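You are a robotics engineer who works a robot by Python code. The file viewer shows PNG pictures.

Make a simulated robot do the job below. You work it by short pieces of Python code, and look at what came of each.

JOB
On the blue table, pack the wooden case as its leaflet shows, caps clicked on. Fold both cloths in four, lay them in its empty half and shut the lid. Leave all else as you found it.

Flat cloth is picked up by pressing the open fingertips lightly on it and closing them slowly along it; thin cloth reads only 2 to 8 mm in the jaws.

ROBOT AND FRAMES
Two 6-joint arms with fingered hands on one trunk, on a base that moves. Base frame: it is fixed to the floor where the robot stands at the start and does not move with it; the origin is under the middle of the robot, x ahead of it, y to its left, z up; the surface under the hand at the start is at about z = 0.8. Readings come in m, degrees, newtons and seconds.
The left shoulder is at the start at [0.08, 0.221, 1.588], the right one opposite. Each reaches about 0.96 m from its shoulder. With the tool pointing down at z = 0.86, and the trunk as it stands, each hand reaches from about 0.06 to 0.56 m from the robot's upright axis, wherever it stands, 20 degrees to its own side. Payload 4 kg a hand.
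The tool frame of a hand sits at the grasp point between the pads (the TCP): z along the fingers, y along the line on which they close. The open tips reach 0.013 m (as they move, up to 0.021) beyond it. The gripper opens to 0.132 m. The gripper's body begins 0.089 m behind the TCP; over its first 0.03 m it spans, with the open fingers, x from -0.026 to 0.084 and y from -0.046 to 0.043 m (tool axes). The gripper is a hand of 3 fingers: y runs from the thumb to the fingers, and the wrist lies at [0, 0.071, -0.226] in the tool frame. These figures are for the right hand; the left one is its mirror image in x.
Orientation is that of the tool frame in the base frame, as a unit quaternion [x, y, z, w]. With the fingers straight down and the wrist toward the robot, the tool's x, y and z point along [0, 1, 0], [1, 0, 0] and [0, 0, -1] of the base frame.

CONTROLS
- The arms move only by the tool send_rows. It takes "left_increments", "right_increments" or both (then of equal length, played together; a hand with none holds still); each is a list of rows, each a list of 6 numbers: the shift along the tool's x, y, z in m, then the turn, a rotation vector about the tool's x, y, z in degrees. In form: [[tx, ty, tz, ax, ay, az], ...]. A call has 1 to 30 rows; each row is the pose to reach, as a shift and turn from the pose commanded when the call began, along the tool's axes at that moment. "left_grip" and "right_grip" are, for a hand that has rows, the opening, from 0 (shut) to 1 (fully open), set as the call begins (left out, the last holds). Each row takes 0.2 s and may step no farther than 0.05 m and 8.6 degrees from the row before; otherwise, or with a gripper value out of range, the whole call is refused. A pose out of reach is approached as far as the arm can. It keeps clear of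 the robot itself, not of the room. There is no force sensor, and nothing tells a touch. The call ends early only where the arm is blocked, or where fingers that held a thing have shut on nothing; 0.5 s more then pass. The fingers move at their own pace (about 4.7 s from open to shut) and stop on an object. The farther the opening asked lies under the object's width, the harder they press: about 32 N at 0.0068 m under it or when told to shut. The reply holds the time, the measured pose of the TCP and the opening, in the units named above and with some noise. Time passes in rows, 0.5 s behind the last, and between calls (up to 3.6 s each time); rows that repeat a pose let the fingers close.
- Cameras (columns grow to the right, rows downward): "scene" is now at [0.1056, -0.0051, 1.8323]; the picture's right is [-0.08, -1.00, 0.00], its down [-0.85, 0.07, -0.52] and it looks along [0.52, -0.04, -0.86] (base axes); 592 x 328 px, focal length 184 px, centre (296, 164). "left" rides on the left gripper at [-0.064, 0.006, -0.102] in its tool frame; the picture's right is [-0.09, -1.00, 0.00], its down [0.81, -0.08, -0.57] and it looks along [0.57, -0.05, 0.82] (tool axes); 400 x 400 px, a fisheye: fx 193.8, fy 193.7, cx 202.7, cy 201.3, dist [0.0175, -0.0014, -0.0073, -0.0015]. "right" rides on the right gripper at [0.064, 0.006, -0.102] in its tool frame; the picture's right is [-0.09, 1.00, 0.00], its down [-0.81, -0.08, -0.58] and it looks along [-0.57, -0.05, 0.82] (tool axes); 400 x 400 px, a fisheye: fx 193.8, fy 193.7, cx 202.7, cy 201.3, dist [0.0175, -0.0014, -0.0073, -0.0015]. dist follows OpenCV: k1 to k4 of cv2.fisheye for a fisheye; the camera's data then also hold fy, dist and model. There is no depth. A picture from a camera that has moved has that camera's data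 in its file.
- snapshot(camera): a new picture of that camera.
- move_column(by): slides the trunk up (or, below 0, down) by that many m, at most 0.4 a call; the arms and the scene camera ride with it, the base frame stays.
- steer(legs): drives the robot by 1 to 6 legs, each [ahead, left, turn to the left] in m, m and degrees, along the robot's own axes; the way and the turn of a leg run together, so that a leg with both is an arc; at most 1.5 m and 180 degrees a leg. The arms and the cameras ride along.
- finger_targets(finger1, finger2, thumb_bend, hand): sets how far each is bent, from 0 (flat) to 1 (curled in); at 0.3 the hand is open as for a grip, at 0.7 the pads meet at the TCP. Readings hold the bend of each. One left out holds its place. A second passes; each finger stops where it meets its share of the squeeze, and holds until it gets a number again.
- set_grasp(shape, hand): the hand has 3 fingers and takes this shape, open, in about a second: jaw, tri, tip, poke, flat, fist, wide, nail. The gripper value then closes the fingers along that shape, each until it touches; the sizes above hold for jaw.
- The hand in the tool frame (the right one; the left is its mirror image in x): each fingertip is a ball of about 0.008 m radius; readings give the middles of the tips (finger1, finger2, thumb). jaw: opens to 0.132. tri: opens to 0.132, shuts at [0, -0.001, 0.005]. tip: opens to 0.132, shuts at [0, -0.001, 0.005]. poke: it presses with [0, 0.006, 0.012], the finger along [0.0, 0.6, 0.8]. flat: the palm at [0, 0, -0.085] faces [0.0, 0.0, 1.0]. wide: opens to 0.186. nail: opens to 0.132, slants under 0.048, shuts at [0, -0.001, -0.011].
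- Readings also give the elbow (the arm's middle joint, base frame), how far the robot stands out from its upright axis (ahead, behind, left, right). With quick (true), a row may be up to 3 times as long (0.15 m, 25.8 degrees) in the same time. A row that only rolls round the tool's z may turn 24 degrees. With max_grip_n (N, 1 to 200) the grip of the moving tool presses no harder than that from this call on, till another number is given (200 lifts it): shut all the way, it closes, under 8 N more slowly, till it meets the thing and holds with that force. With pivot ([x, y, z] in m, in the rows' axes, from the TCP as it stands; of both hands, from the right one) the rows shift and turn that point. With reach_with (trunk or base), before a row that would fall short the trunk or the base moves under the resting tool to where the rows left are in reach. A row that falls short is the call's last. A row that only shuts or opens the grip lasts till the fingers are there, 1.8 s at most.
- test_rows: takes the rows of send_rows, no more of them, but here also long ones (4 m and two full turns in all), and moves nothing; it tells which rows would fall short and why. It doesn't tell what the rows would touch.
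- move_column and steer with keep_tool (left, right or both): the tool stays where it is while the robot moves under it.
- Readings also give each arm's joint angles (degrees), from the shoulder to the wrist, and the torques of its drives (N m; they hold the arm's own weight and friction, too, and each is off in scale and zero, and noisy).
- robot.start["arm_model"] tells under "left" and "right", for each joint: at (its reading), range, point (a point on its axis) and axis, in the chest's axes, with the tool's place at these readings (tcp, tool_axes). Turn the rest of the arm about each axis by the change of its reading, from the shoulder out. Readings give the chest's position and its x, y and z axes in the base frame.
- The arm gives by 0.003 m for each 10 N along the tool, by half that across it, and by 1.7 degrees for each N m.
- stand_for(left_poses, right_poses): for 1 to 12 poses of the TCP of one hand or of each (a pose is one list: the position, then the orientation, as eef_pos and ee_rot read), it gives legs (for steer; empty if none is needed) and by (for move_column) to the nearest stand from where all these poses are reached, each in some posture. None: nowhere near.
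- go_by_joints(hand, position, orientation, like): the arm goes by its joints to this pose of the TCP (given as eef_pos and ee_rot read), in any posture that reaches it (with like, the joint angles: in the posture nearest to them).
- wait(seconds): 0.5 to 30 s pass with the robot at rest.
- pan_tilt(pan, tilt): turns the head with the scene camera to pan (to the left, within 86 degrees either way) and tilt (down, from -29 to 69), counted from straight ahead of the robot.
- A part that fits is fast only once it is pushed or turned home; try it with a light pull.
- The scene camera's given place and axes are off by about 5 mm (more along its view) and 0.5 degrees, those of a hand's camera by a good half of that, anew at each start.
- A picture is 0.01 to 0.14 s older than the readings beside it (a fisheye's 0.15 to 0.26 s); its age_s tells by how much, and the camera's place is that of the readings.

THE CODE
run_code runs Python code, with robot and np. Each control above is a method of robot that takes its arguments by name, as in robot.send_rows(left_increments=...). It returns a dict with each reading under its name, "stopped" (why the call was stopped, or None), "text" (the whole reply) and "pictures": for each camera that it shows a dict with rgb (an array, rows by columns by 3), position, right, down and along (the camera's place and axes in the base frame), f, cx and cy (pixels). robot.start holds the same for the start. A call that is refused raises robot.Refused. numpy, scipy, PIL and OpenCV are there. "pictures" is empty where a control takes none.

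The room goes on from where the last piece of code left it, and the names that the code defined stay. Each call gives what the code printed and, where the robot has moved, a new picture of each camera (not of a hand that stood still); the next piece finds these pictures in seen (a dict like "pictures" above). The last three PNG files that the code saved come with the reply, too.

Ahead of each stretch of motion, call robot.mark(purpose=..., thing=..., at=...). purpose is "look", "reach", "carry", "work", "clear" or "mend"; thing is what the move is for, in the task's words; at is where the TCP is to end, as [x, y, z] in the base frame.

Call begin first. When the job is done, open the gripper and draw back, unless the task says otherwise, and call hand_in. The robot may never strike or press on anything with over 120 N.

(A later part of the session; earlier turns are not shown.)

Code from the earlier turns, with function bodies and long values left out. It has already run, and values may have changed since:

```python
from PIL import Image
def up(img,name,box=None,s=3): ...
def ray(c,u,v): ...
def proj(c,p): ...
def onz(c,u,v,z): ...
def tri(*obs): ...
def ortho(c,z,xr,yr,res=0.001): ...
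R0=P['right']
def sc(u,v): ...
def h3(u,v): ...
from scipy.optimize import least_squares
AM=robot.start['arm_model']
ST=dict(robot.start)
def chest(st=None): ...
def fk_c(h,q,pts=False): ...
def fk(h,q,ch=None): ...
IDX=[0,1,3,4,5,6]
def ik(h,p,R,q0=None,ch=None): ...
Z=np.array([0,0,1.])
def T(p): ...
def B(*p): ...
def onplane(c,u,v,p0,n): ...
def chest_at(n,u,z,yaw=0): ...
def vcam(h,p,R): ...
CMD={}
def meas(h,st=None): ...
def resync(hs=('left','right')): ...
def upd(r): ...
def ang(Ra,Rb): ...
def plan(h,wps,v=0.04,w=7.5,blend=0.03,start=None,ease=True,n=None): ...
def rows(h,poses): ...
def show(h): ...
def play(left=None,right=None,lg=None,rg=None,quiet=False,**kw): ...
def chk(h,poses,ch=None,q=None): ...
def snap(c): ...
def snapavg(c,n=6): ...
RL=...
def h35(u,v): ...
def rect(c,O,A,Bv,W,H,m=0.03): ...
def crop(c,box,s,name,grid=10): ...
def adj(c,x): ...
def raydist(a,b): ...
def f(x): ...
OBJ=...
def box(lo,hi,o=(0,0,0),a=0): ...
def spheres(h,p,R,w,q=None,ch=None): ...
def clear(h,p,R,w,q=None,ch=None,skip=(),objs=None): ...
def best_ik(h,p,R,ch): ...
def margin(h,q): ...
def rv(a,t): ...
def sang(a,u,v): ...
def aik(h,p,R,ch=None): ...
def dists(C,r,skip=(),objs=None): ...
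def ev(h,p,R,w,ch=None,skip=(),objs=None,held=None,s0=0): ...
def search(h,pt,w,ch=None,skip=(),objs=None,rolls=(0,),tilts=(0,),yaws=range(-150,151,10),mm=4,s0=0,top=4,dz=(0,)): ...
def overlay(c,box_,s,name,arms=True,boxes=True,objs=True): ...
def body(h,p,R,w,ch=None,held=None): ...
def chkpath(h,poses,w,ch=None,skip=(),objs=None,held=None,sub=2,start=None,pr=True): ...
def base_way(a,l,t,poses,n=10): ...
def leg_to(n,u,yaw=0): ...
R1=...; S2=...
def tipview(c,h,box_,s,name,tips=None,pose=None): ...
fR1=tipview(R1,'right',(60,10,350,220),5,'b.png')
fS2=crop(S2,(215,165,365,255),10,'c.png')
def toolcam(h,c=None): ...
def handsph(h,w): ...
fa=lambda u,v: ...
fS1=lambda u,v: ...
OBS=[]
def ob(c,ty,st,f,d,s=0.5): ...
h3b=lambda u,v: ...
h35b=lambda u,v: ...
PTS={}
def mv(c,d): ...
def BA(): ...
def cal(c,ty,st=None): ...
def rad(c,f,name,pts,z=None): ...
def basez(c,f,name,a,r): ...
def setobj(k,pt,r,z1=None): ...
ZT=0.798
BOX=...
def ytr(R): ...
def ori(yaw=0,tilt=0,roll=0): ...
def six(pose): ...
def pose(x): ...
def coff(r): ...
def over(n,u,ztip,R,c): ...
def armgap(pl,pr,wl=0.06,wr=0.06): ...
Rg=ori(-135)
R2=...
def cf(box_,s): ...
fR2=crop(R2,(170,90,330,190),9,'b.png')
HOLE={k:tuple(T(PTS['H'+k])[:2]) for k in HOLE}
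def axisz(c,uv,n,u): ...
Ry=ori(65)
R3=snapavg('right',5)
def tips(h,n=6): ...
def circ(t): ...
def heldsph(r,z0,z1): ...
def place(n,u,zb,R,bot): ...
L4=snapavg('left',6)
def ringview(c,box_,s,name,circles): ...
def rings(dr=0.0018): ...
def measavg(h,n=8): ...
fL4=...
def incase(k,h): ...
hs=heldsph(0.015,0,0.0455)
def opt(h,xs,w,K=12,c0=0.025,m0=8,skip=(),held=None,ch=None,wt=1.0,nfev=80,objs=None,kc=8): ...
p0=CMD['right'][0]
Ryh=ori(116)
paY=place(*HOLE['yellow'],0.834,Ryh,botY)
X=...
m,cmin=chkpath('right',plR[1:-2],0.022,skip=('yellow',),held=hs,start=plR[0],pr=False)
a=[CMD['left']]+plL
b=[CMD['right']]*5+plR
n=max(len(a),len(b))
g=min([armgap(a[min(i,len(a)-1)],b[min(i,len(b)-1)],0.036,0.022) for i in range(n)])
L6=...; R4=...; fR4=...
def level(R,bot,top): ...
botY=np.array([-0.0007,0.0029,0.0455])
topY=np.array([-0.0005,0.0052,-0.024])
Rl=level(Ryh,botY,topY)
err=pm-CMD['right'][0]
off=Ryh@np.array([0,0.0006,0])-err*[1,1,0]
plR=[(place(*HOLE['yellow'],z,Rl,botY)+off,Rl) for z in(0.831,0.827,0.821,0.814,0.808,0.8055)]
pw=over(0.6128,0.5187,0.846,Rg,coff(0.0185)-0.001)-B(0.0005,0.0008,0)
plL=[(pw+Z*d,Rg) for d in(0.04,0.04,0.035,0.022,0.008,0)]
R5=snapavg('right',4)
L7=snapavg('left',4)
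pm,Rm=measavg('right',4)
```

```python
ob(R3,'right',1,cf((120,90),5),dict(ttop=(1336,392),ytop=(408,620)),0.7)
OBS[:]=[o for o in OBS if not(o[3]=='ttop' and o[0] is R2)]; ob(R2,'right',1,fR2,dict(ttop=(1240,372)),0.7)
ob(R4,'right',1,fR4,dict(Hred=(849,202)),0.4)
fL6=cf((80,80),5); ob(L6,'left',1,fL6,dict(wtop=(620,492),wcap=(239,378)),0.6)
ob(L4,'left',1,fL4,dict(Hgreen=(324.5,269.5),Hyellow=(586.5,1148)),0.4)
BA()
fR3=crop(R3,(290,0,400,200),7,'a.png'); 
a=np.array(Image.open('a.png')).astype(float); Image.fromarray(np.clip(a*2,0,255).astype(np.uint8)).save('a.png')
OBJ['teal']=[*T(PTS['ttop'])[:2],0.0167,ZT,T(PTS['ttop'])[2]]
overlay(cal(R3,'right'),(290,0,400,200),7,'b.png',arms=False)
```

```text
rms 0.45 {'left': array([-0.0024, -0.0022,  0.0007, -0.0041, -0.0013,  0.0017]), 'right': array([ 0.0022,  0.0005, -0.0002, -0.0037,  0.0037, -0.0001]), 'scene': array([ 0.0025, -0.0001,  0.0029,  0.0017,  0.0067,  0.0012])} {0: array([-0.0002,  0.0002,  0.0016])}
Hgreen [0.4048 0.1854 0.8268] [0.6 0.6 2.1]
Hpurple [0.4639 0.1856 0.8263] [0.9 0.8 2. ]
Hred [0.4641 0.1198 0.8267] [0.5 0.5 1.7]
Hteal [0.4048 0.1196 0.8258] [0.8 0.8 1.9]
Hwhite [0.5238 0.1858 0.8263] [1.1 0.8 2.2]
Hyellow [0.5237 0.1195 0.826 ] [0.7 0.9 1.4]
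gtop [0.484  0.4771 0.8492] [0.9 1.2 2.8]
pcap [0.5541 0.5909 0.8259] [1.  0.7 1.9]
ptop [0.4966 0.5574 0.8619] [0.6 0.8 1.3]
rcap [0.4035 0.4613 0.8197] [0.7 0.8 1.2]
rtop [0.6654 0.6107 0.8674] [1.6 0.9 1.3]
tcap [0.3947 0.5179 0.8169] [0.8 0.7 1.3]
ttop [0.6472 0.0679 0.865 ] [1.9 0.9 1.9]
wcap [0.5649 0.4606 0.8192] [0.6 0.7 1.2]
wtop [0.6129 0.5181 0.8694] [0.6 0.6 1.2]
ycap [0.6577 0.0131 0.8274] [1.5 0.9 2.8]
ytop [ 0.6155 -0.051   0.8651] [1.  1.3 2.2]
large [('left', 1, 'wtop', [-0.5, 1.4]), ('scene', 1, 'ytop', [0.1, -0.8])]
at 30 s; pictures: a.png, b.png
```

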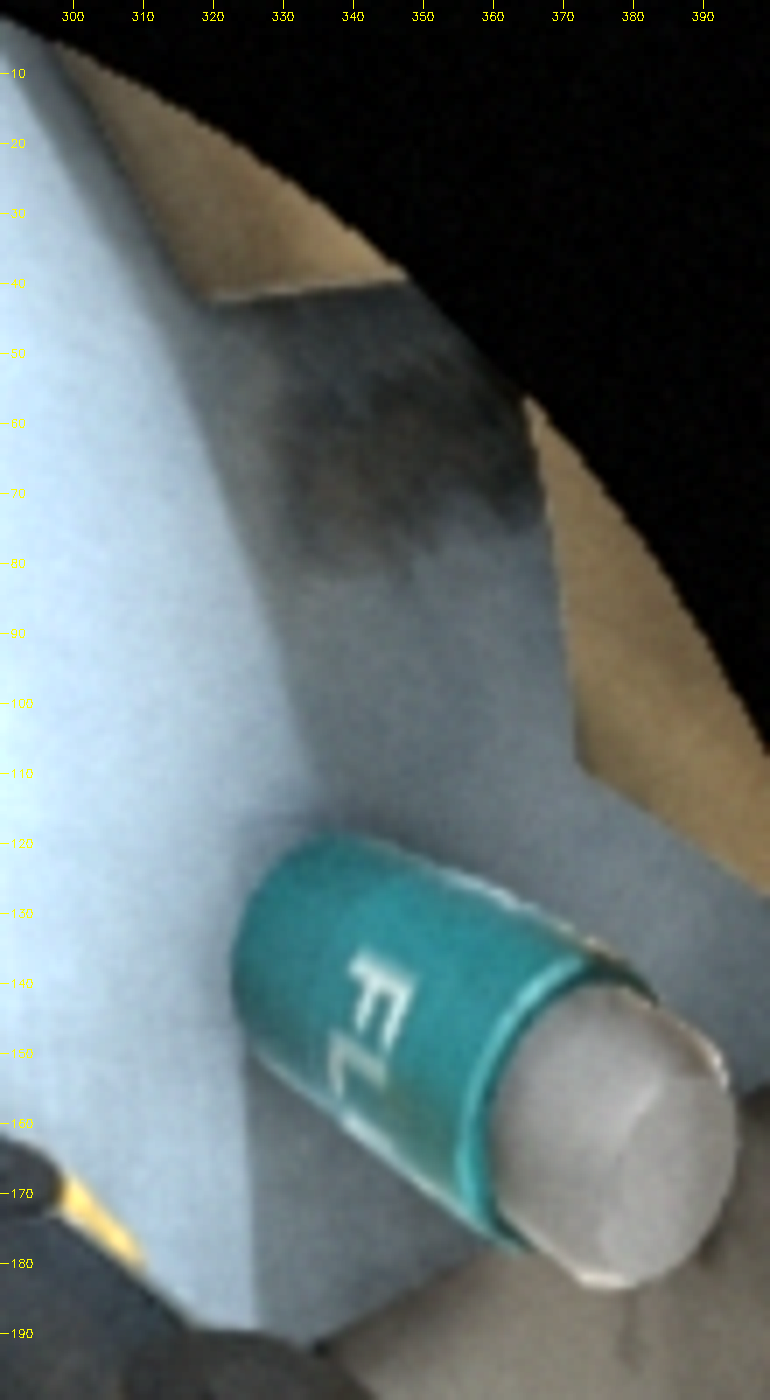

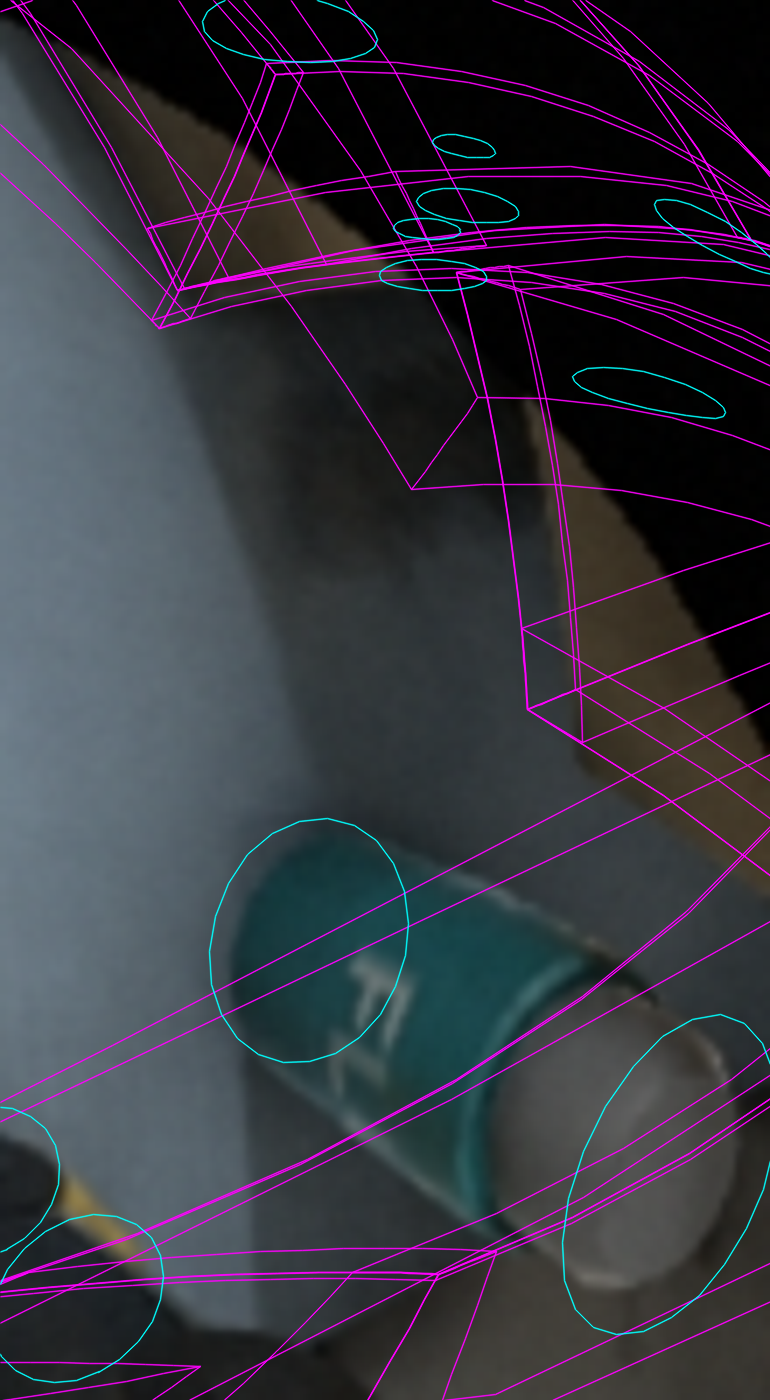

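```python
R2c=cal(R2,'right');R3c=cal(R3,'right')
print('lid rear corner',[T(tri((R3c,*fR3(575,765)),(R2c,*cf((170,0),6)(778,578)))[0]),tri((R3c,*fR3(575,765)),(R2c,*cf((170,0),6)(778,578)))[1]],'case rear foot',T(tri((R3c,*fR3(207,305)),(R2c,*cf((170,0),6)(578,334)))[0]))
print('lid top',T(tri((cal(R1,'right'),*fR1(1080,744)),(cal(R0,'right',0),*h3b(643,752)),(cal(RL,'right',0),*h35b(1096,500)))[0]),T(tri((cal(S2,'scene'),*fS2(1112,90)),(cal(R0,'right',0),*h3b(752,722)))[0]),'leaf TL',T(tri((cal(R1,'right'),*fR1(800,932)),(cal(RL,'right',0),*h35b(1057,458)))[0]))
def f(x):
    n,u,r_,zs=x; o=[]
    for c,ff,pts,z,dr in((R3c,fR3,[(232,985),(252,900),(300,845),(345,833)],0.799,0),(R2c,fR2,[(940,225),(965,165),(1030,130)],0.799,0),(R3c,fR3,[(590,962),(520,1000),(475,1080),(463,1160),(490,1230)],zs,-0.0005),(R2c,fR2,[(1150,212),(1100,255),(1080,330),(1100,400)],zs,-0.0005)):
        o+=[np.hypot(*(T(onz(c,*ff(*a),z))[:2]-[n,u]))-r_-dr for a in pts]
    return np.array(o)*1000
r=least_squares(f,[0.648,0.069,0.0165,0.848]); print(r.x,r.fun.round(1))
```

```text
lid rear corner [array([0.618 , 0.0829, 0.8386]), [0.0003, 0.0003]] case rear foot [0.5663 0.079  0.8025]
lid top [0.6104 0.0778 1.0507] [0.6484 0.0789 1.0445] leaf TL [0.4922 0.0492 1.0645]
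[0.6496 0.0701 0.0166 0.8455] [ 0.1 -0.4 -0.1 -0.1  0.2  0.4  0.1 -0.4  0.1  0.1  0.1  0.4  0.2  0.2 -0.5 -0.5]
at 30 s; pictures: none, as the robot has not moved
```

```python
def setlid(a=10):
    LO=(0.573,0,0.846)
    BOX.update({'handle':box((0.012,0.19,0.208),(0.032,0.30,0.243),LO,a),'lidp':box((0.037,0.079,0),(0.045,0.406,0.208),LO,a),'lidr':box((0,0.079,0),(0.045,0.087,0.208),LO,a),'lidl':box((0,0.398,0),(0.045,0.406,0.208),LO,a),'lidt':box((0,0.079,0.2),(0.045,0.406,0.208),LO,a),'lidb':box((0,0.079,0),(0.045,0.406,0.008),LO,a)})
setlid()
BOX['leaf']=box((-0.003,-0.37,0),(0.004,0.051,0.305),(0.345,0,ZT),28.7)
OBJ['teal']=[0.6496,0.0701,0.0166,ZT,0.865]; incase('yellow',0.069)
HOLE={k:tuple(T(PTS['H'+k])[:2]) for k in HOLE}
for tilt in(0,5,10,15,20,25,30,-10,-20):
    res=[]
    for roll in range(-30,56,5):
        for yaw in range(-170,171,5):
            R=ori(yaw,tilt,roll); p=over(0.6496,0.0701,0.836,R,0.001)
            e=ev('right',p,R,0.042,None,('teal',))
            if e[0]>3: res.append((round(e[1]*1000),e[2],e[3],e[0],yaw,roll))
    res.sort(reverse=True); print(tilt,[(a,b,c,int(d),e,f) for a,b,c,d,e,f in res[:5]])
```

```text
0 [(0, 'wall', 18, 48, -150, -10), (-2, 'wall', 34, 53, -145, -10), (-2, 'wall', 18, 42, -155, -10), (-2, 'wall', 18, 36, -160, -10), (-3, 'wall', 18, 50, -150, -15)]
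5 [(-6, 'wall', 28, 42, -150, -10), (-6, 'wall', 18, 36, -155, -10), (-7, 'wall', 18, 30, -160, -10), (-8, 'wall', 18, 33, -160, -15), (-8, 'wall', 18, 23, -165, -10)]
10 [(-5, 'lidr', 34, 22, -15, 35), (-6, 'lidr', 34, 25, -20, 35), (-8, 'lidr', 15, 27, -25, 40), (-9, 'lidr', 15, 26, -30, 45), (-9, 'lidr', 15, 25, -25, 35)]
15 [(-1, 'lidr', 15, 24, -15, 40), (-4, 'lidr', 15, 28, -20, 40), (-5, 'lidr', 34, 27, -10, 35), (-5, 'lidr', 15, 29, -25, 45), (-6, 'lidr', 15, 28, -25, 40)]
20 [(3, 'lidr', 15, 28, -10, 40), (0, 'lidr', 34, 26, 0, 35), (0, 'lidr', 15, 29, -15, 40), (-3, 'lidr', 34, 30, -20, 40), (-3, 'lidr', 34, 28, -5, 35)]
25 [(7, 'lidr', 34, 30, -5, 40), (6, 'lidr', 15, 22, -10, 45), (5, 'lidr', 34, 29, 5, 35), (4, 'wall', 38, 35, 60, 10), (4, 'lidr', 34, 34, 55, 10)]
30 [(14, 'wall', 39, 22, 15, 35), (12, 'lidr', 15, 30, 0, 40), (11, 'lidr', 34, 30, 10, 35), (10, 'lidr', 34, 31, 20, 30), (10, 'lidr', 15, 22, -5, 45)]
-10 [(1, 'wall', 34, 45, -145, -20), (0, 'leaf', 43, 41, -150, -25), (-1, 'wall', 34, 52, -135, -10), (-1, 'wall', 34, 49, -140, -15), (-1, 'wall', 18, 29, -150, -30)]
-20 [(-3, 'wall', 34, 23, -140, -25), (-4, 'wall', 34, 38, -100, 5), (-4, 'leaf', 43, 43, -110, 0), (-5, 'wall', 34, 37, -130, -15), (-5, 'wall', 34, 31, -135, -20)]
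at 30 s; pictures: none, as the robot has not moved
```

```python
from scipy.optimize import minimize
def bestgrasp(h,n,u,zt,w,tilt,skip,ch=None,noarm=False,rolls=range(-50,56,10)):
    def sc1(x):
        R=ori(x[0],tilt,x[1]); p=over(n,u,zt,R,0.001); q,ex,C,r=body(h,p,R,w,ch)
        if noarm: C=C[:40];r=r[:40]
        D,ks=dists(C,r,skip); m=margin(h,q) if ex<0 else -1000*ex
        return D.min()-(0 if noarm else max(0,3-m)*0.002)
    g=sorted([(sc1((y,ro)),y,ro) for y in range(-180,180,10) for ro in rolls],reverse=True)[:5]; out=[]
    for s,y,ro in g:
        r=minimize(lambda x:-sc1(x),[y,ro],method='Nelder-Mead',options=dict(xatol=.3,fatol=1e-4,initial_simplex=[[y,ro],[y+4,ro],[y,ro+4]]))
        R=ori(r.x[0],tilt,r.x[1]); e=ev(h,over(n,u,zt,R,0.001),R,w,ch,skip); o=(round(-r.fun*1000),round(r.x[0]),round(r.x[1]),e[2],e[3],int(e[0]))
        if all(abs(o[1]-k[1])>8 or abs(o[2]-k[2])>8 for k in out): out.append(o)
    return sorted(out,reverse=True)
for h in('left','right'):
    for tilt in(-20,-10,0,10,20):
        print(h,tilt,bestgrasp(h,0.6496,0.0701,0.837,0.038,tilt,('teal','white')),'| no arm',bestgrasp(h,0.6496,0.0701,0.837,0.038,tilt,('teal','white'),noarm=True)[:2])
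```

```text
left -20 [(-40, 107, -19, 'lidr', 29, -8), (-41, 152, 12, 'lidp', 23, -8), (-43, 170, 20, 'lidp', 33, -8), (-43, 136, 2, 'lidr', 28, -8)] | no arm [(12, -137, -24, 'wall', 18, -193)]
left -10 [(-39, 85, -33, 'lidp', 12, -8), (-40, -166, 33, 'lidp', 29, -9), (-44, -177, 28, 'lidp', 29, -7), (-45, 98, -29, 'lidr', 23, -9)] | no arm [(2, -105, -9, 'lidr', 34, -161), (0, -148, -28, 'lidr', 34, -179)]
left 0 [(-40, 83, -33, 'lidr', 33, -9), (-41, 71, -36, 'lidr', 33, -8), (-42, -154, 39, 'lidp', 29, -8)] | no arm [(-1, -22, 69, 'lidr', 15, -302), (-1, -200, -80, 'leaf', 42, -262)]
left 10 [(-39, 58, -40, 'lidr', 33, -8), (-40, 73, -41, 'lidp', 4, -10), (-42, -140, 40, 'lidp', 28, -9)] | no arm [(1, -11, 42, 'lidp', 14, -207), (0, 160, -81, 'leaf', 42, -262)]
left 20 [(-35, 56, -45, 'lidp', 12, -9), (-36, 45, -40, 'lidp', 12, -8), (-42, -134, 43, 'lidp', 21, -8)] | no arm [(10, 11, 15, 'lidr', 15, -115)]
right -20 [(0, -144, -27, 'leaf', 43, 23), (-3, -98, 7, 'wall', 34, 37)] | no arm [(11, -139, -13, 'leaf', 42, 47)]
right -10 [(2, -148, -24, 'wall', 34, 41)] | no arm [(8, -143, -11, 'leaf', 42, 55)]
right 0 [(1, -147, -10, 'lidp', 35, 51)] | no arm [(1, -147, -10, 'lidp', 35, 51), (-1, -22, 74, 'leaf', 44, -116)]
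right 10 [(-2, -16, 36, 'lidr', 15, 22), (-5, 174, -37, 'wall', 18, 20), (-5, -186, -37, 'wall', 18, 20)] | no arm [(1, -10, 37, 'lidp', 14, -11), (0, 165, -69, 'leaf', 43, -37)]
right 20 [(6, -4, 39, 'lidr', 15, 22), (-2, 168, -48, 'lidp', 8, 22), (-2, 60, 8, 'lidp', 39, 32)] | no arm [(8, 1, 38, 'lidp', 14, -6)]
at 30 s; pictures: none, as the robot has not moved
```

```python
def allc(h,p,R,w,skip,ch=None,top=5):
    q,ex,C,r=body(h,p,R,w,ch); D,ks=dists(C,r,skip); o=np.argsort(D.min(1))[:top]
    return [(ks[i],int(D[i].argmin()),round(1000*D[i].min())) for i in o],q.round(0)
for tilt in(0,-5,-10,-15):
  for dx in(0,0.003,-0.003):
    def sc1(x):
        R=ori(x[0],tilt,x[1]); p=over(0.6496,0.0701,0.837,R,0.001)+R[:,0]*dx; q,ex,C,r=body('right',p,R,0.038); return dists(C,r,('teal',))[0].min()
    y,ro=max([(y,ro) for y in range(-165,-125,2) for ro in range(-30,1,2)],key=sc1); R=ori(y,tilt,ro)
    print(tilt,dx,y,ro,allc('right',over(0.6496,0.0701,0.837,R,0.001)+R[:,0]*dx,R,0.038,('teal',)))
OBJ['yellowcap'][:2]=T(PTS['ycap'])[:2]
for tilt in(-10,0,10,15,20):
    print('cap',tilt,bestgrasp('right',*OBJ['yellowcap'][:2],0.818,0.03,tilt,('teal','yellowcap','table')))
```

```text
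0 0 -147 -10 ([('lidp', 35, 0), ('lidr', 35, 0), ('wall', 34, 1), ('lidb', 7, 6), ('leaf', 43, 13)], array([  7.,  10.,   0.,  58.,  43., -49., 121.]))
0 0.003 -147 -10 ([('wall', 34, -1), ('lidp', 35, 3), ('lidr', 35, 3), ('lidb', 7, 9), ('leaf', 43, 14)], array([  7.,  10.,   0.,  58.,  43., -49., 120.]))
0 -0.003 -149 -12 ([('wall', 18, 1), ('lidp', 7, 2), ('lidb', 7, 2), ('lidr', 7, 2), ('leaf', 43, 13)], array([  7.,  10.,   0.,  58.,  44., -49., 123.]))
-5 0 -145 -12 ([('wall', 34, 3), ('leaf', 42, 4), ('lidp', 7, 7), ('lidr', 7, 7), ('lidb', 7, 7)], array([ 10.,  10.,   0.,  57.,  52., -51., 111.]))
-5 0.003 -145 -10 ([('leaf', 42, 3), ('wall', 34, 4), ('lidp', 35, 8), ('lidr', 35, 8), ('lidb', 7, 10)], array([  9.,   9.,   0.,  58.,  51., -49., 111.]))
-5 -0.003 -145 -12 ([('leaf', 42, 3), ('lidr', 7, 4), ('lidp', 7, 4), ('lidb', 7, 4), ('wall', 34, 5)], array([  9.,   9.,   0.,  58.,  51., -51., 112.]))
-10 0 -147 -22 ([('leaf', 43, 1), ('wall', 34, 2), ('lidr', 7, 6), ('lidp', 7, 6), ('lidb', 7, 6)], array([ 15.,  15.,   0.,  46.,  64., -57., 103.]))
-10 0.003 -145 -18 ([('leaf', 43, 1), ('wall', 34, 1), ('lidp', 7, 10), ('lidr', 7, 10), ('lidb', 7, 10)], array([ 14.,  13.,   0.,  50.,  62., -55., 102.]))
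-10 -0.003 -149 -26 ([('leaf', 43, 2), ('wall', 18, 2), ('lidp', 7, 3), ('lidb', 7, 3), ('lidr', 7, 3)], array([ 16.,  17.,   0.,  42.,  66., -58., 103.]))
-15 0 -149 -30 ([('leaf', 43, 1), ('wall', 34, 3), ('lidp', 7, 6), ('lidb', 7, 6), ('lidr', 7, 6)], array([ 19.,  22.,   0.,  29.,  75., -62.,  92.]))
-15 0.003 -149 -30 ([('wall', 34, 1), ('leaf', 43, 4), ('lidp', 7, 9), ('lidb', 7, 9), ('lidr', 7, 9)], array([ 19.,  23.,   0.,  27.,  75., -62.,  91.]))
-15 -0.003 -147 -30 ([('wall', 34, 1), ('lidr', 7, 5), ('lidp', 7, 5), ('lidb', 7, 5), ('leaf', 43, 5)], array([ 19.,  23.,   0.,  28.,  74., -63.,  92.]))
cap -10 [(10, -70, 23, 'wall', 34, 22), (4, 95, -33, 'lidp', 11, 52), (2, 91, -60, 'lidr', 11, 23), (-1, -146, -15, 'wall', 18, 36)]
cap 0 [(23, -50, 26, 'wall', 2, 23), (2, 82, -34, 'lidr', 4, 54)]
cap 10 [(22, -32, 32, 'wall', 4, 22), (21, -47, 16, 'wall', 4, 32)]
cap 15 [(22, -24, 33, 'leaf', 43, 23), (17, -44, 11, 'lidp', 34, 33), (16, 115, -8, 'leaf', 43, 50)]
cap 20 [(25, 96, -5, 'leaf', 43, 46), (23, -15, 32, 'wall', 4, 23)]
at 30 s; pictures: none, as the robot has not moved
```

```python
for tilt in(22,25,28,31,35):
  for dx in(0,0.003,-0.003):
    def sc1(x):
        R=ori(x[0],tilt,x[1]); p=over(0.6496,0.0701,0.828,R,0.001)+R[:,0]*dx; q,ex,C,r=body('right',p,R,0.046); return dists(C,r,('teal','table'))[0].min()
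    y,ro=max([(y,ro) for y in range(20,100,3) for ro in range(-10,26,2)],key=sc1); R=ori(y,tilt,ro)
    print(tilt,dx,y,ro,allc('right',over(0.6496,0.0701,0.828,R,0.001)+R[:,0]*dx,R,0.046,('teal',)))
for n in(0.59,0.605,0.62):
    print(n,[(u,[(a[0],a[4][0]) for a in search('right',(n,u,0.842),0.046,None,('teal',),yaws=range(40,121,5),dz=(0,0.03),top=1)]) for u in(0.02,0,-0.02,-0.04,-0.06)])
```

```text
22 0 56 10 ([('lidr', 34, 0), ('wall', 38, 0), ('lidp', 39, 0), ('lidt', 39, 0), ('table', 14, 10)], array([  2.,  22.,   0.,  41., -11., -80., -59.]))
22 0.003 56 10 ([('lidp', 39, -2), ('lidr', 39, -2), ('lidt', 39, -2), ('wall', 38, 2), ('table', 14, 10)], array([  2.,  21.,   0.,  42., -11., -80., -59.]))
22 -0.003 53 10 ([('lidr', 34, -2), ('wall', 38, -1), ('lidp', 39, 2), ('lidt', 39, 2), ('table', 14, 9)], array([  2.,  22.,   0.,  40., -11., -80., -57.]))
25 0 56 10 ([('lidr', 34, 5), ('lidp', 39, 6), ('lidt', 39, 6), ('wall', 38, 7), ('table', 14, 8)], array([  3.,  20.,   0.,  43.,  -9., -78., -61.]))
25 0.003 59 10 ([('lidp', 39, 4), ('lidr', 39, 4), ('lidt', 39, 4), ('wall', 38, 7), ('table', 14, 9)], array([  3.,  20.,   0.,  43., -10., -78., -64.]))
25 -0.003 56 10 ([('wall', 38, 5), ('lidr', 34, 6), ('table', 14, 8), ('lidp', 39, 8), ('lidt', 39, 8)], array([  3.,  21.,   0.,  42.,  -9., -78., -61.]))
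28 0 53 12 ([('table', 14, 7), ('lidr', 34, 9), ('wall', 39, 10), ('lidp', 5, 11), ('yellowcap', 16, 15)], array([  5.,  20.,   0.,  42.,  -6., -77., -63.]))
28 0.003 56 12 ([('table', 14, 7), ('lidp', 5, 9), ('lidr', 5, 9), ('wall', 39, 10), ('yellowcap', 16, 16)], array([  5.,  21.,   0.,  42.,  -6., -77., -65.]))
28 -0.003 56 10 ([('table', 14, 6), ('yellowcap', 16, 11), ('lidr', 34, 11), ('wall', 39, 11), ('lidp', 5, 12)], array([  5.,  20.,   0.,  43.,  -7., -76., -64.]))
31 0 50 14 ([('table', 14, 5), ('wall', 39, 14), ('lidr', 34, 14), ('lidp', 5, 14), ('yellowcap', 16, 17)], array([  7.,  20.,   0.,  41.,  -2., -76., -64.]))
31 0.003 47 16 ([('table', 14, 6), ('lidr', 34, 12), ('lidp', 5, 13), ('wall', 39, 13), ('yellowcap', 16, 22)], array([  7.,  21.,   0.,  41.,  -1., -77., -63.]))
31 -0.003 53 12 ([('table', 14, 5), ('yellowcap', 16, 12), ('wall', 39, 14), ('lidp', 5, 15), ('lidr', 5, 15)], array([  7.,  20.,   0.,  42.,  -4., -75., -65.]))
35 0 41 20 ([('table', 14, 3), ('wall', 39, 18), ('lidp', 4, 19), ('lidr', 4, 19), ('yellowcap', 16, 22)], array([ 10.,  22.,   0.,  37.,   5., -75., -65.]))
35 0.003 35 24 ([('table', 14, 4), ('lidr', 34, 18), ('wall', 39, 19), ('lidp', 4, 20), ('yellowcap', 16, 28)], array([ 11.,  23.,   0.,  35.,   7., -76., -64.]))
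35 -0.003 32 24 ([('table', 14, 2), ('lidr', 34, 18), ('wall', 9, 19), ('yellowcap', 16, 25), ('lidp', 4, 26)], array([ 12.,  23.,   0.,  34.,   8., -75., -62.]))
0.59 [(0.02, [(-2, 115)]), (0, [(-4, 100)]), (-0.02, [(1, 40)]), (-0.04, [(20, 40)]), (-0.06, [(30, 45)])]
0.605 [(0.02, [(-8, 120)]), (0, [(-3, 115)]), (-0.02, [(2, 40)]), (-0.04, [(15, 45)]), (-0.06, [(25, 60)])]
0.62 [(0.02, [(-15, 40)]), (0, [(-9, 40)]), (-0.02, [(-1, 45)]), (-0.04, [(8, 55)]), (-0.06, [(20, 70)])]
at 30 s; pictures: none, as the robot has not moved
```

```python
Rt=ori(55,28,11); pt=over(0.6496,0.0701,0.829,Rt,0.001)-Rt[:,0]*0.001
p0,R0_=CMD['right']
X1=opt('right',[six((p0+Z*0.045,R0_)),[0.54,0.05,0.89,104,-19,8],[0.58,-0.02,0.89,90,0,0],[0.62,0.0,0.90,70,15,5],[0.64,0.045,0.885,58,26,10],six((pt,Rt))],0.044,K=16,c0=0.02,wt=1.0,nfev=150); print(X1.round(3))
plR=plan('right',[pose(x) for x in X1],v=0.035,blend=0.015)
chkpath('right',plR,0.044)
```

```text
[[  0.527   0.116   0.896 115.997   1.895   0.165]
 [  0.532   0.1     0.912 111.997  -5.093   2.496]
 [  0.538   0.081   0.915 108.409 -12.39    4.659]
 [  0.543   0.062   0.907 105.725 -19.206   6.371]
 [  0.546   0.044   0.891 104.527 -24.473   7.18 ]
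 [  0.549   0.026   0.875 105.365 -26.672   6.415]
 [  0.554   0.009   0.868 106.892 -24.4     3.899]
 [  0.562  -0.005   0.875 105.698 -19.072   1.641]
 [  0.572  -0.015   0.893 101.644 -12.182   0.385]
 [  0.584  -0.022   0.918  95.55   -4.554   0.095]
 [  0.598  -0.026   0.946  88.357   3.377   0.343]
 [  0.612  -0.03    0.974  80.693  11.271   0.913]
 [  0.625  -0.031   0.999  73.028  18.799   1.716]
 [  0.638  -0.029   1.017  65.788  25.566   2.727]
 [  0.649  -0.023   1.023  59.462  31.015   3.99 ]
 [  0.657  -0.009   1.006  54.732  34.288   5.625]
 [  0.659   0.018   0.95   52.647  34.      7.862]
 [  0.649   0.067   0.832  55.     28.     11.   ]]
right 24 rows: m36/2crigh m31/5yello m25/16yello m21/19yello m18/16yello m18/16leaf m23/12leaf m30/16lidr m34/18lidr m31/19leaf m27/18leaf m23/19leaf m19/26leaf m15/39 m12/35 m9/32 m9/26wall m11/19wall m15/17wall m19/17wall m23/18wall m28/7teal m33/-4teal m36/-2teal
at 30 s; pictures: none, as the robot has not moved
```

```python
OBJ['teal']=[0.6496,0.0701,0.0166,ZT,0.8455]; OBJ['tealneck']=[0.6496,0.0701,0.013,ZT,0.865]
yh=B(np.cos(np.radians(55)),np.sin(np.radians(55)),0)
for dz,dy in((0.045,0),(0.045,-0.008),(0.05,-0.015),(0.03,0),(0.015,0),(0,0)): print(dz,dy,allc('right',pt+Z*dz+yh*dy,Rt,0.05,())[0])
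pre=pt+Z*0.05-yh*0.008
X1=opt('right',[six((p0+Z*0.045,R0_)),[0.54,0.05,0.89,104,-19,8],[0.58,-0.02,0.89,90,0,0],[0.62,0.0,0.90,70,15,5],six((pre,Rt))],0.05,K=12,c0=0.018,wt=1.0,nfev=150); print(X1.round(3))
plR=plan('right',[pose(x) for x in X1],v=0.035,blend=0.015)
chkpath('right',plR,0.05); chkpath('right',plR[:4],0.031)
```

```text
0.045 0 [('lidp', 5, 5), ('lidr', 5, 5), ('tealneck', 14, 9), ('teal', 14, 10), ('wall', 39, 10)]
0.045 -0.008 [('lidp', 4, 4), ('lidr', 4, 4), ('wall', 39, 15), ('teal', 14, 16), ('tealneck', 7, 17)]
0.05 -0.015 [('lidp', 4, 2), ('lidr', 4, 2), ('wall', 39, 18), ('tealneck', 7, 19), ('teal', 14, 25)]
0.03 0 [('teal', 14, 5), ('lidp', 5, 7), ('lidr', 5, 7), ('tealneck', 14, 9), ('wall', 39, 10)]
0.015 0 [('teal', 14, 5), ('tealneck', 1, 8), ('lidp', 5, 9), ('lidr', 5, 9), ('wall', 39, 10)]
0 0 [('tealneck', 2, 5), ('teal', 0, 5), ('table', 14, 7), ('lidr', 34, 11), ('wall', 39, 11)]
[[  0.527   0.116   0.896 115.997   1.895   0.165]
 [  0.535   0.096   0.909 111.784  -5.671   2.868]
 [  0.543   0.075   0.911 108.164 -12.903   5.165]
 [  0.548   0.056   0.9   105.819 -18.588   6.474]
 [  0.551   0.039   0.883 105.362 -20.834   6.129]
 [  0.554   0.019   0.873 105.216 -18.046   3.67 ]
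 [  0.559   0.003   0.875 101.515 -12.032   1.004]
 [  0.572  -0.008   0.881  94.29   -4.629  -0.681]
 [  0.591  -0.016   0.883  85.155   3.066  -1.184]
 [  0.612  -0.02    0.882  75.301  10.358  -0.452]
 [  0.632  -0.018   0.88   65.991  17.036   1.201]
 [  0.648  -0.008   0.878  58.424  22.715   3.636]
 [  0.655   0.015   0.878  54.06   26.729   6.86 ]
 [  0.645   0.06    0.882  55.     28.     11.   ]]
right 18 rows: m36/2crigh m31/7yello m26/13yello m22/15yello m20/13yello m22/12leaf m28/13leaf m32/14lidr m33/15leaf m32/16lidr m31/18lidr m30/29lidr m29/42 m29/30 m29/20wall m28/15wall m26/10lidp m25/2lidp
right 4 rows: m36/0yello m31/0yello m26/13yello m22/16leaf
at 30 s; pictures: none, as the robot has not moved
```

```python
Rt=ori(52,30,13); pt=over(0.6496,0.0701,0.829,Rt,0.001)-Rt[:,0]*0.001; pre=pt+Z*0.04
for dz in(0.04,0.02,0): print(allc('right',pt+Z*dz,Rt,0.048,())[0])
robot.mark(purpose='clear',thing='yellow bottle',at=(p0+Z*0.04).tolist())
r=play(left=[CMD['left']]*5,right=[(p0,R0_),(p0+Z*0.002,R0_),(p0+Z*0.012,R0_),(p0+Z*0.028,R0_),(p0+Z*0.04,R0_)],lg=0.0,rg=0.031/0.132,max_grip_n=12)
print(ST['t'],ST['left_fingertips'],circ(np.array(ST['left_fingertips'])))
X1=opt('right',[six(CMD['right']),[0.54,0.05,0.89,104,-19,8],[0.58,-0.02,0.89,90,0,0],[0.62,0.0,0.90,70,15,5],six((pre,Rt))],0.048,K=12,c0=0.018,wt=1.0,nfev=150)
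plR=plan('right',[pose(x) for x in X1[1:]],v=0.035,blend=0.015)
chkpath('right',plR,0.048)
tp=np.array(ST['left_fingertips']); c,r_=circ(tp); botW=np.array([c[0]*0.5,c[1],0.0532]); hs=heldsph(0.0185,0,0.053)
Rw=ori(-135); paW=place(*HOLE['white'],0.834,Rw,botW); p0=CMD['left'][0]
plL=plan('left',[(p0+Z*0.035,Rw),(B(0.545,0.46,0.92),Rw),(B(0.518,0.38,0.922),Rw),(paW+Z*0.034,Rw),(paW,Rw)],blend=0.03)
chkpath('left',plL,0.032,skip=('white',),held=hs)
for k in(0,2,4):
    a=[CMD['left']]*k+plL; b=plR; n=max(len(a),len(b)); print(k,min([armgap(a[min(i,len(a)-1)],b[min(i,len(b)-1)],0.036,0.048) for i in range(n)]))
```

```text
[('teal', 14, 5), ('tealneck', 14, 7), ('lidp', 5, 9), ('lidr', 5, 9), ('wall', 39, 11)]
[('teal', 14, 4), ('tealneck', 0, 7), ('lidp', 5, 11), ('lidr', 5, 11), ('wall', 39, 11)]
[('tealneck', 2, 3), ('teal', 0, 3), ('table', 14, 6), ('wall', 39, 11), ('lidr', 34, 13)]
left T [0.6126 0.5176 0.8513] err [ 0.0003 -0.0002  0.0006] ang 0.4 w 0.0304 q [-3.2, -0.4, 0.0, 73.8, -37.9, -50.7, -113.6]
right T [0.5257 0.1164 0.8912] err [-0.0014  0.      0.0003] ang 0.3 w 0.0304 q [-23.9, -8.7, 0.0, 89.7, -38.3, -81.7, -85.9]
33.2 [[-0.0121, 0.0222, 0.0051], [0.0121, 0.0223, 0.0049], [-0.0003, -0.0251, 0.004]] (array([0.0001, 0.0001]), np.float64(0.017222574532173643))
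right 17 rows: m29/12yello m23/16yello m21/16yello m21/13yello m24/10leaf m30/14leaf m32/14lidr m32/15lidr m31/17lidr m29/19lidr m28/28lidr m27/32 m27/25tealn m27/19tealn m27/16tealn m28/12lidp m28/5teal
left 13 rows: m55/2table m55/24table m52/27white m47/33 m42/19cleft m38/17cleft m34/26lidl m30/32 m28/31 m26/18div m25/17div m27/14foam m29/0foam
0 0.036
2 0.046
4 0.043
at 33 s; pictures: scene, right, left
```

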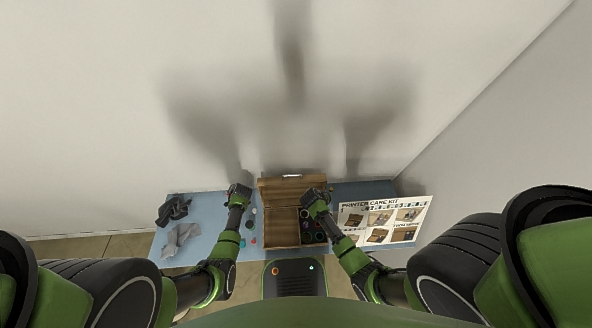

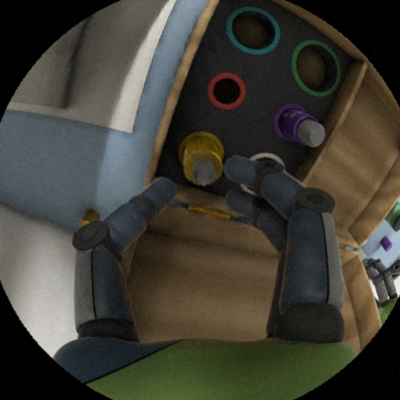

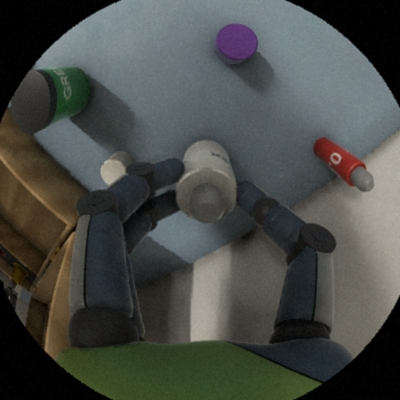

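```python
R6=snapavg('right',5)
robot.mark(purpose='carry',thing='white bottle',at=(paW-Z*0.029).tolist())
r=play(left=[CMD['left']]*2+plL,right=plR,rg=0.049/0.132)
L8=snapavg('left',6); R7=snapavg('right',6); pm,Rm=measavg('left'); print(T(pm-CMD['left'][0]))
fL8=ringview(cal(L8,'left'),(110,70,320,260),6,'a.png',rings()+[(pm+Rm@(botW*[1,1,0]+[0,0,z]),Rm,rr,(0,255,255)) for z,rr in((0.0532,0.0183),(-0.003,0.0183),(-0.018,0.0075))])
overlay(cal(R7,'right'),(100,80,340,280),5,'b.png',arms=False,boxes=False)
```

```text
left T [0.5242 0.1854 0.8874] err [ 0.0003 -0.0005  0.0002] ang 0.4 w 0.0304 q [-53.3, 11.6, 0.0, 65.5, -39.7, -85.1, -75.8]
right T [0.6483 0.0651 0.8725] err [-0.001  -0.0014  0.0002] ang 0.1 w 0.0482 q [6.5, 14.4, 0.0, 59.0, -3.7, -87.3, -65.2]
[ 0.0003 -0.0005  0.0002]
at 38 s; pictures: scene, right, left, a.png, b.png
```

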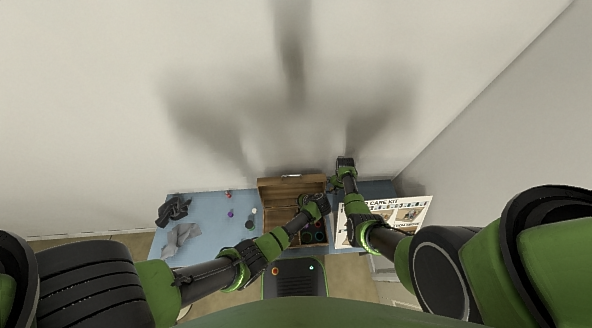

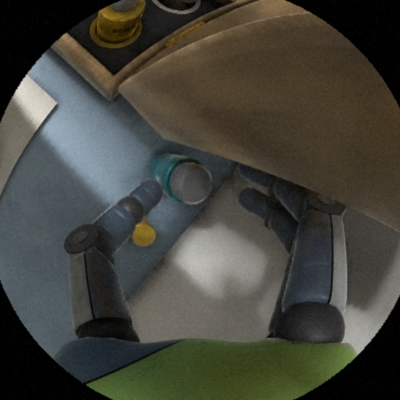

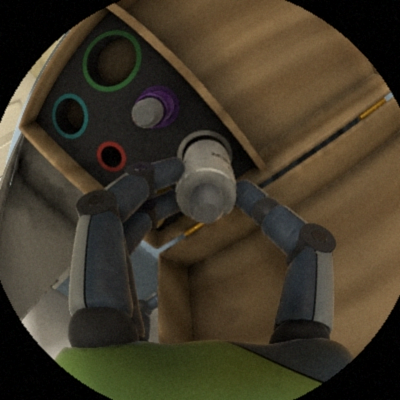

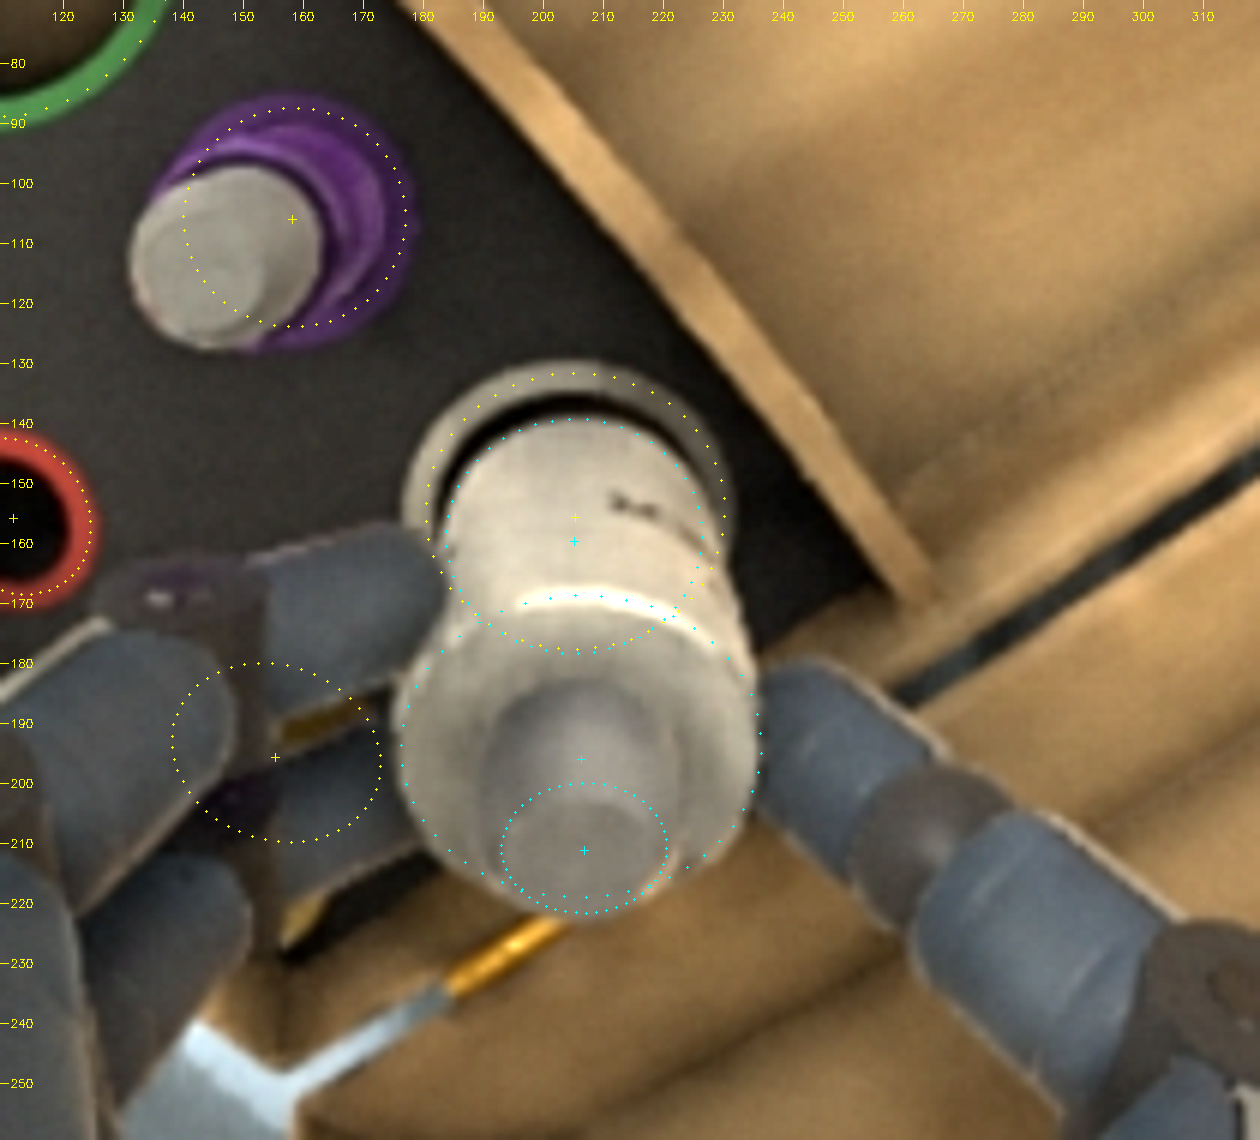

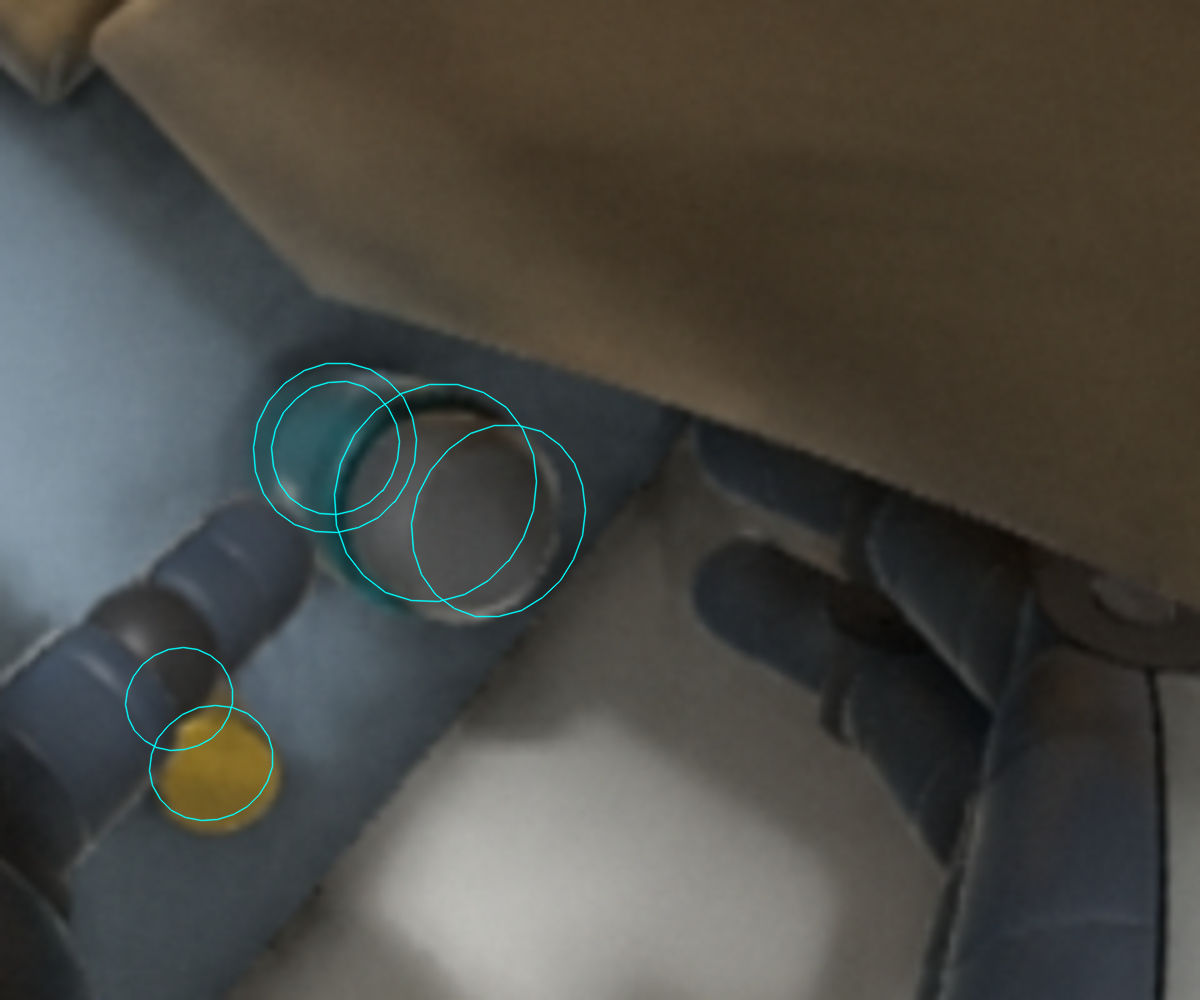

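```python
corr=Rw@np.array([0.0,0.0006,0])
plL=[(paW+corr-Z*d,Rw) for d in(0.004,0.010,0.017,0.024,0.0285)]
pt=pt+B(0.0015,0,0)
plR=[(pt+Z*d,Rt) for d in(0.034,0.024,0.014,0.005,0)]
robot.mark(purpose='carry',thing='white bottle',at=plL[-1][0].tolist())
r=play(left=plL,right=plR)
L9=snapavg('left',4); R8=snapavg('right',5); pm,Rm=measavg('left',4)
ringview(cal(L9,'left'),(130,100,300,250),5,'a.png',rings()+[(pm+Rm@(botW*[1,1,0]+[0,0,z]),Rm,rr,(0,255,255)) for z,rr in((-0.003,0.0183),(-0.018,0.0075))])
overlay(cal(R8,'right'),(100,100,340,280),5,'b.png',arms=False,boxes=False)
```

```text
left T [0.5242 0.1858 0.8589] err [0.0008 0.0003 0.0002] ang 0.4 w 0.0304 q [-53.3, 13.6, 0.0, 57.5, -40.2, -80.5, -71.9]
right T [0.6499 0.0663 0.8322] err [-0.0009 -0.0001 -0.0001] ang 0.1 w 0.0482 q [6.3, 19.2, 0.0, 44.3, -3.7, -77.5, -64.3]
at 40 s; pictures: scene, right, left, a.png, b.png
```

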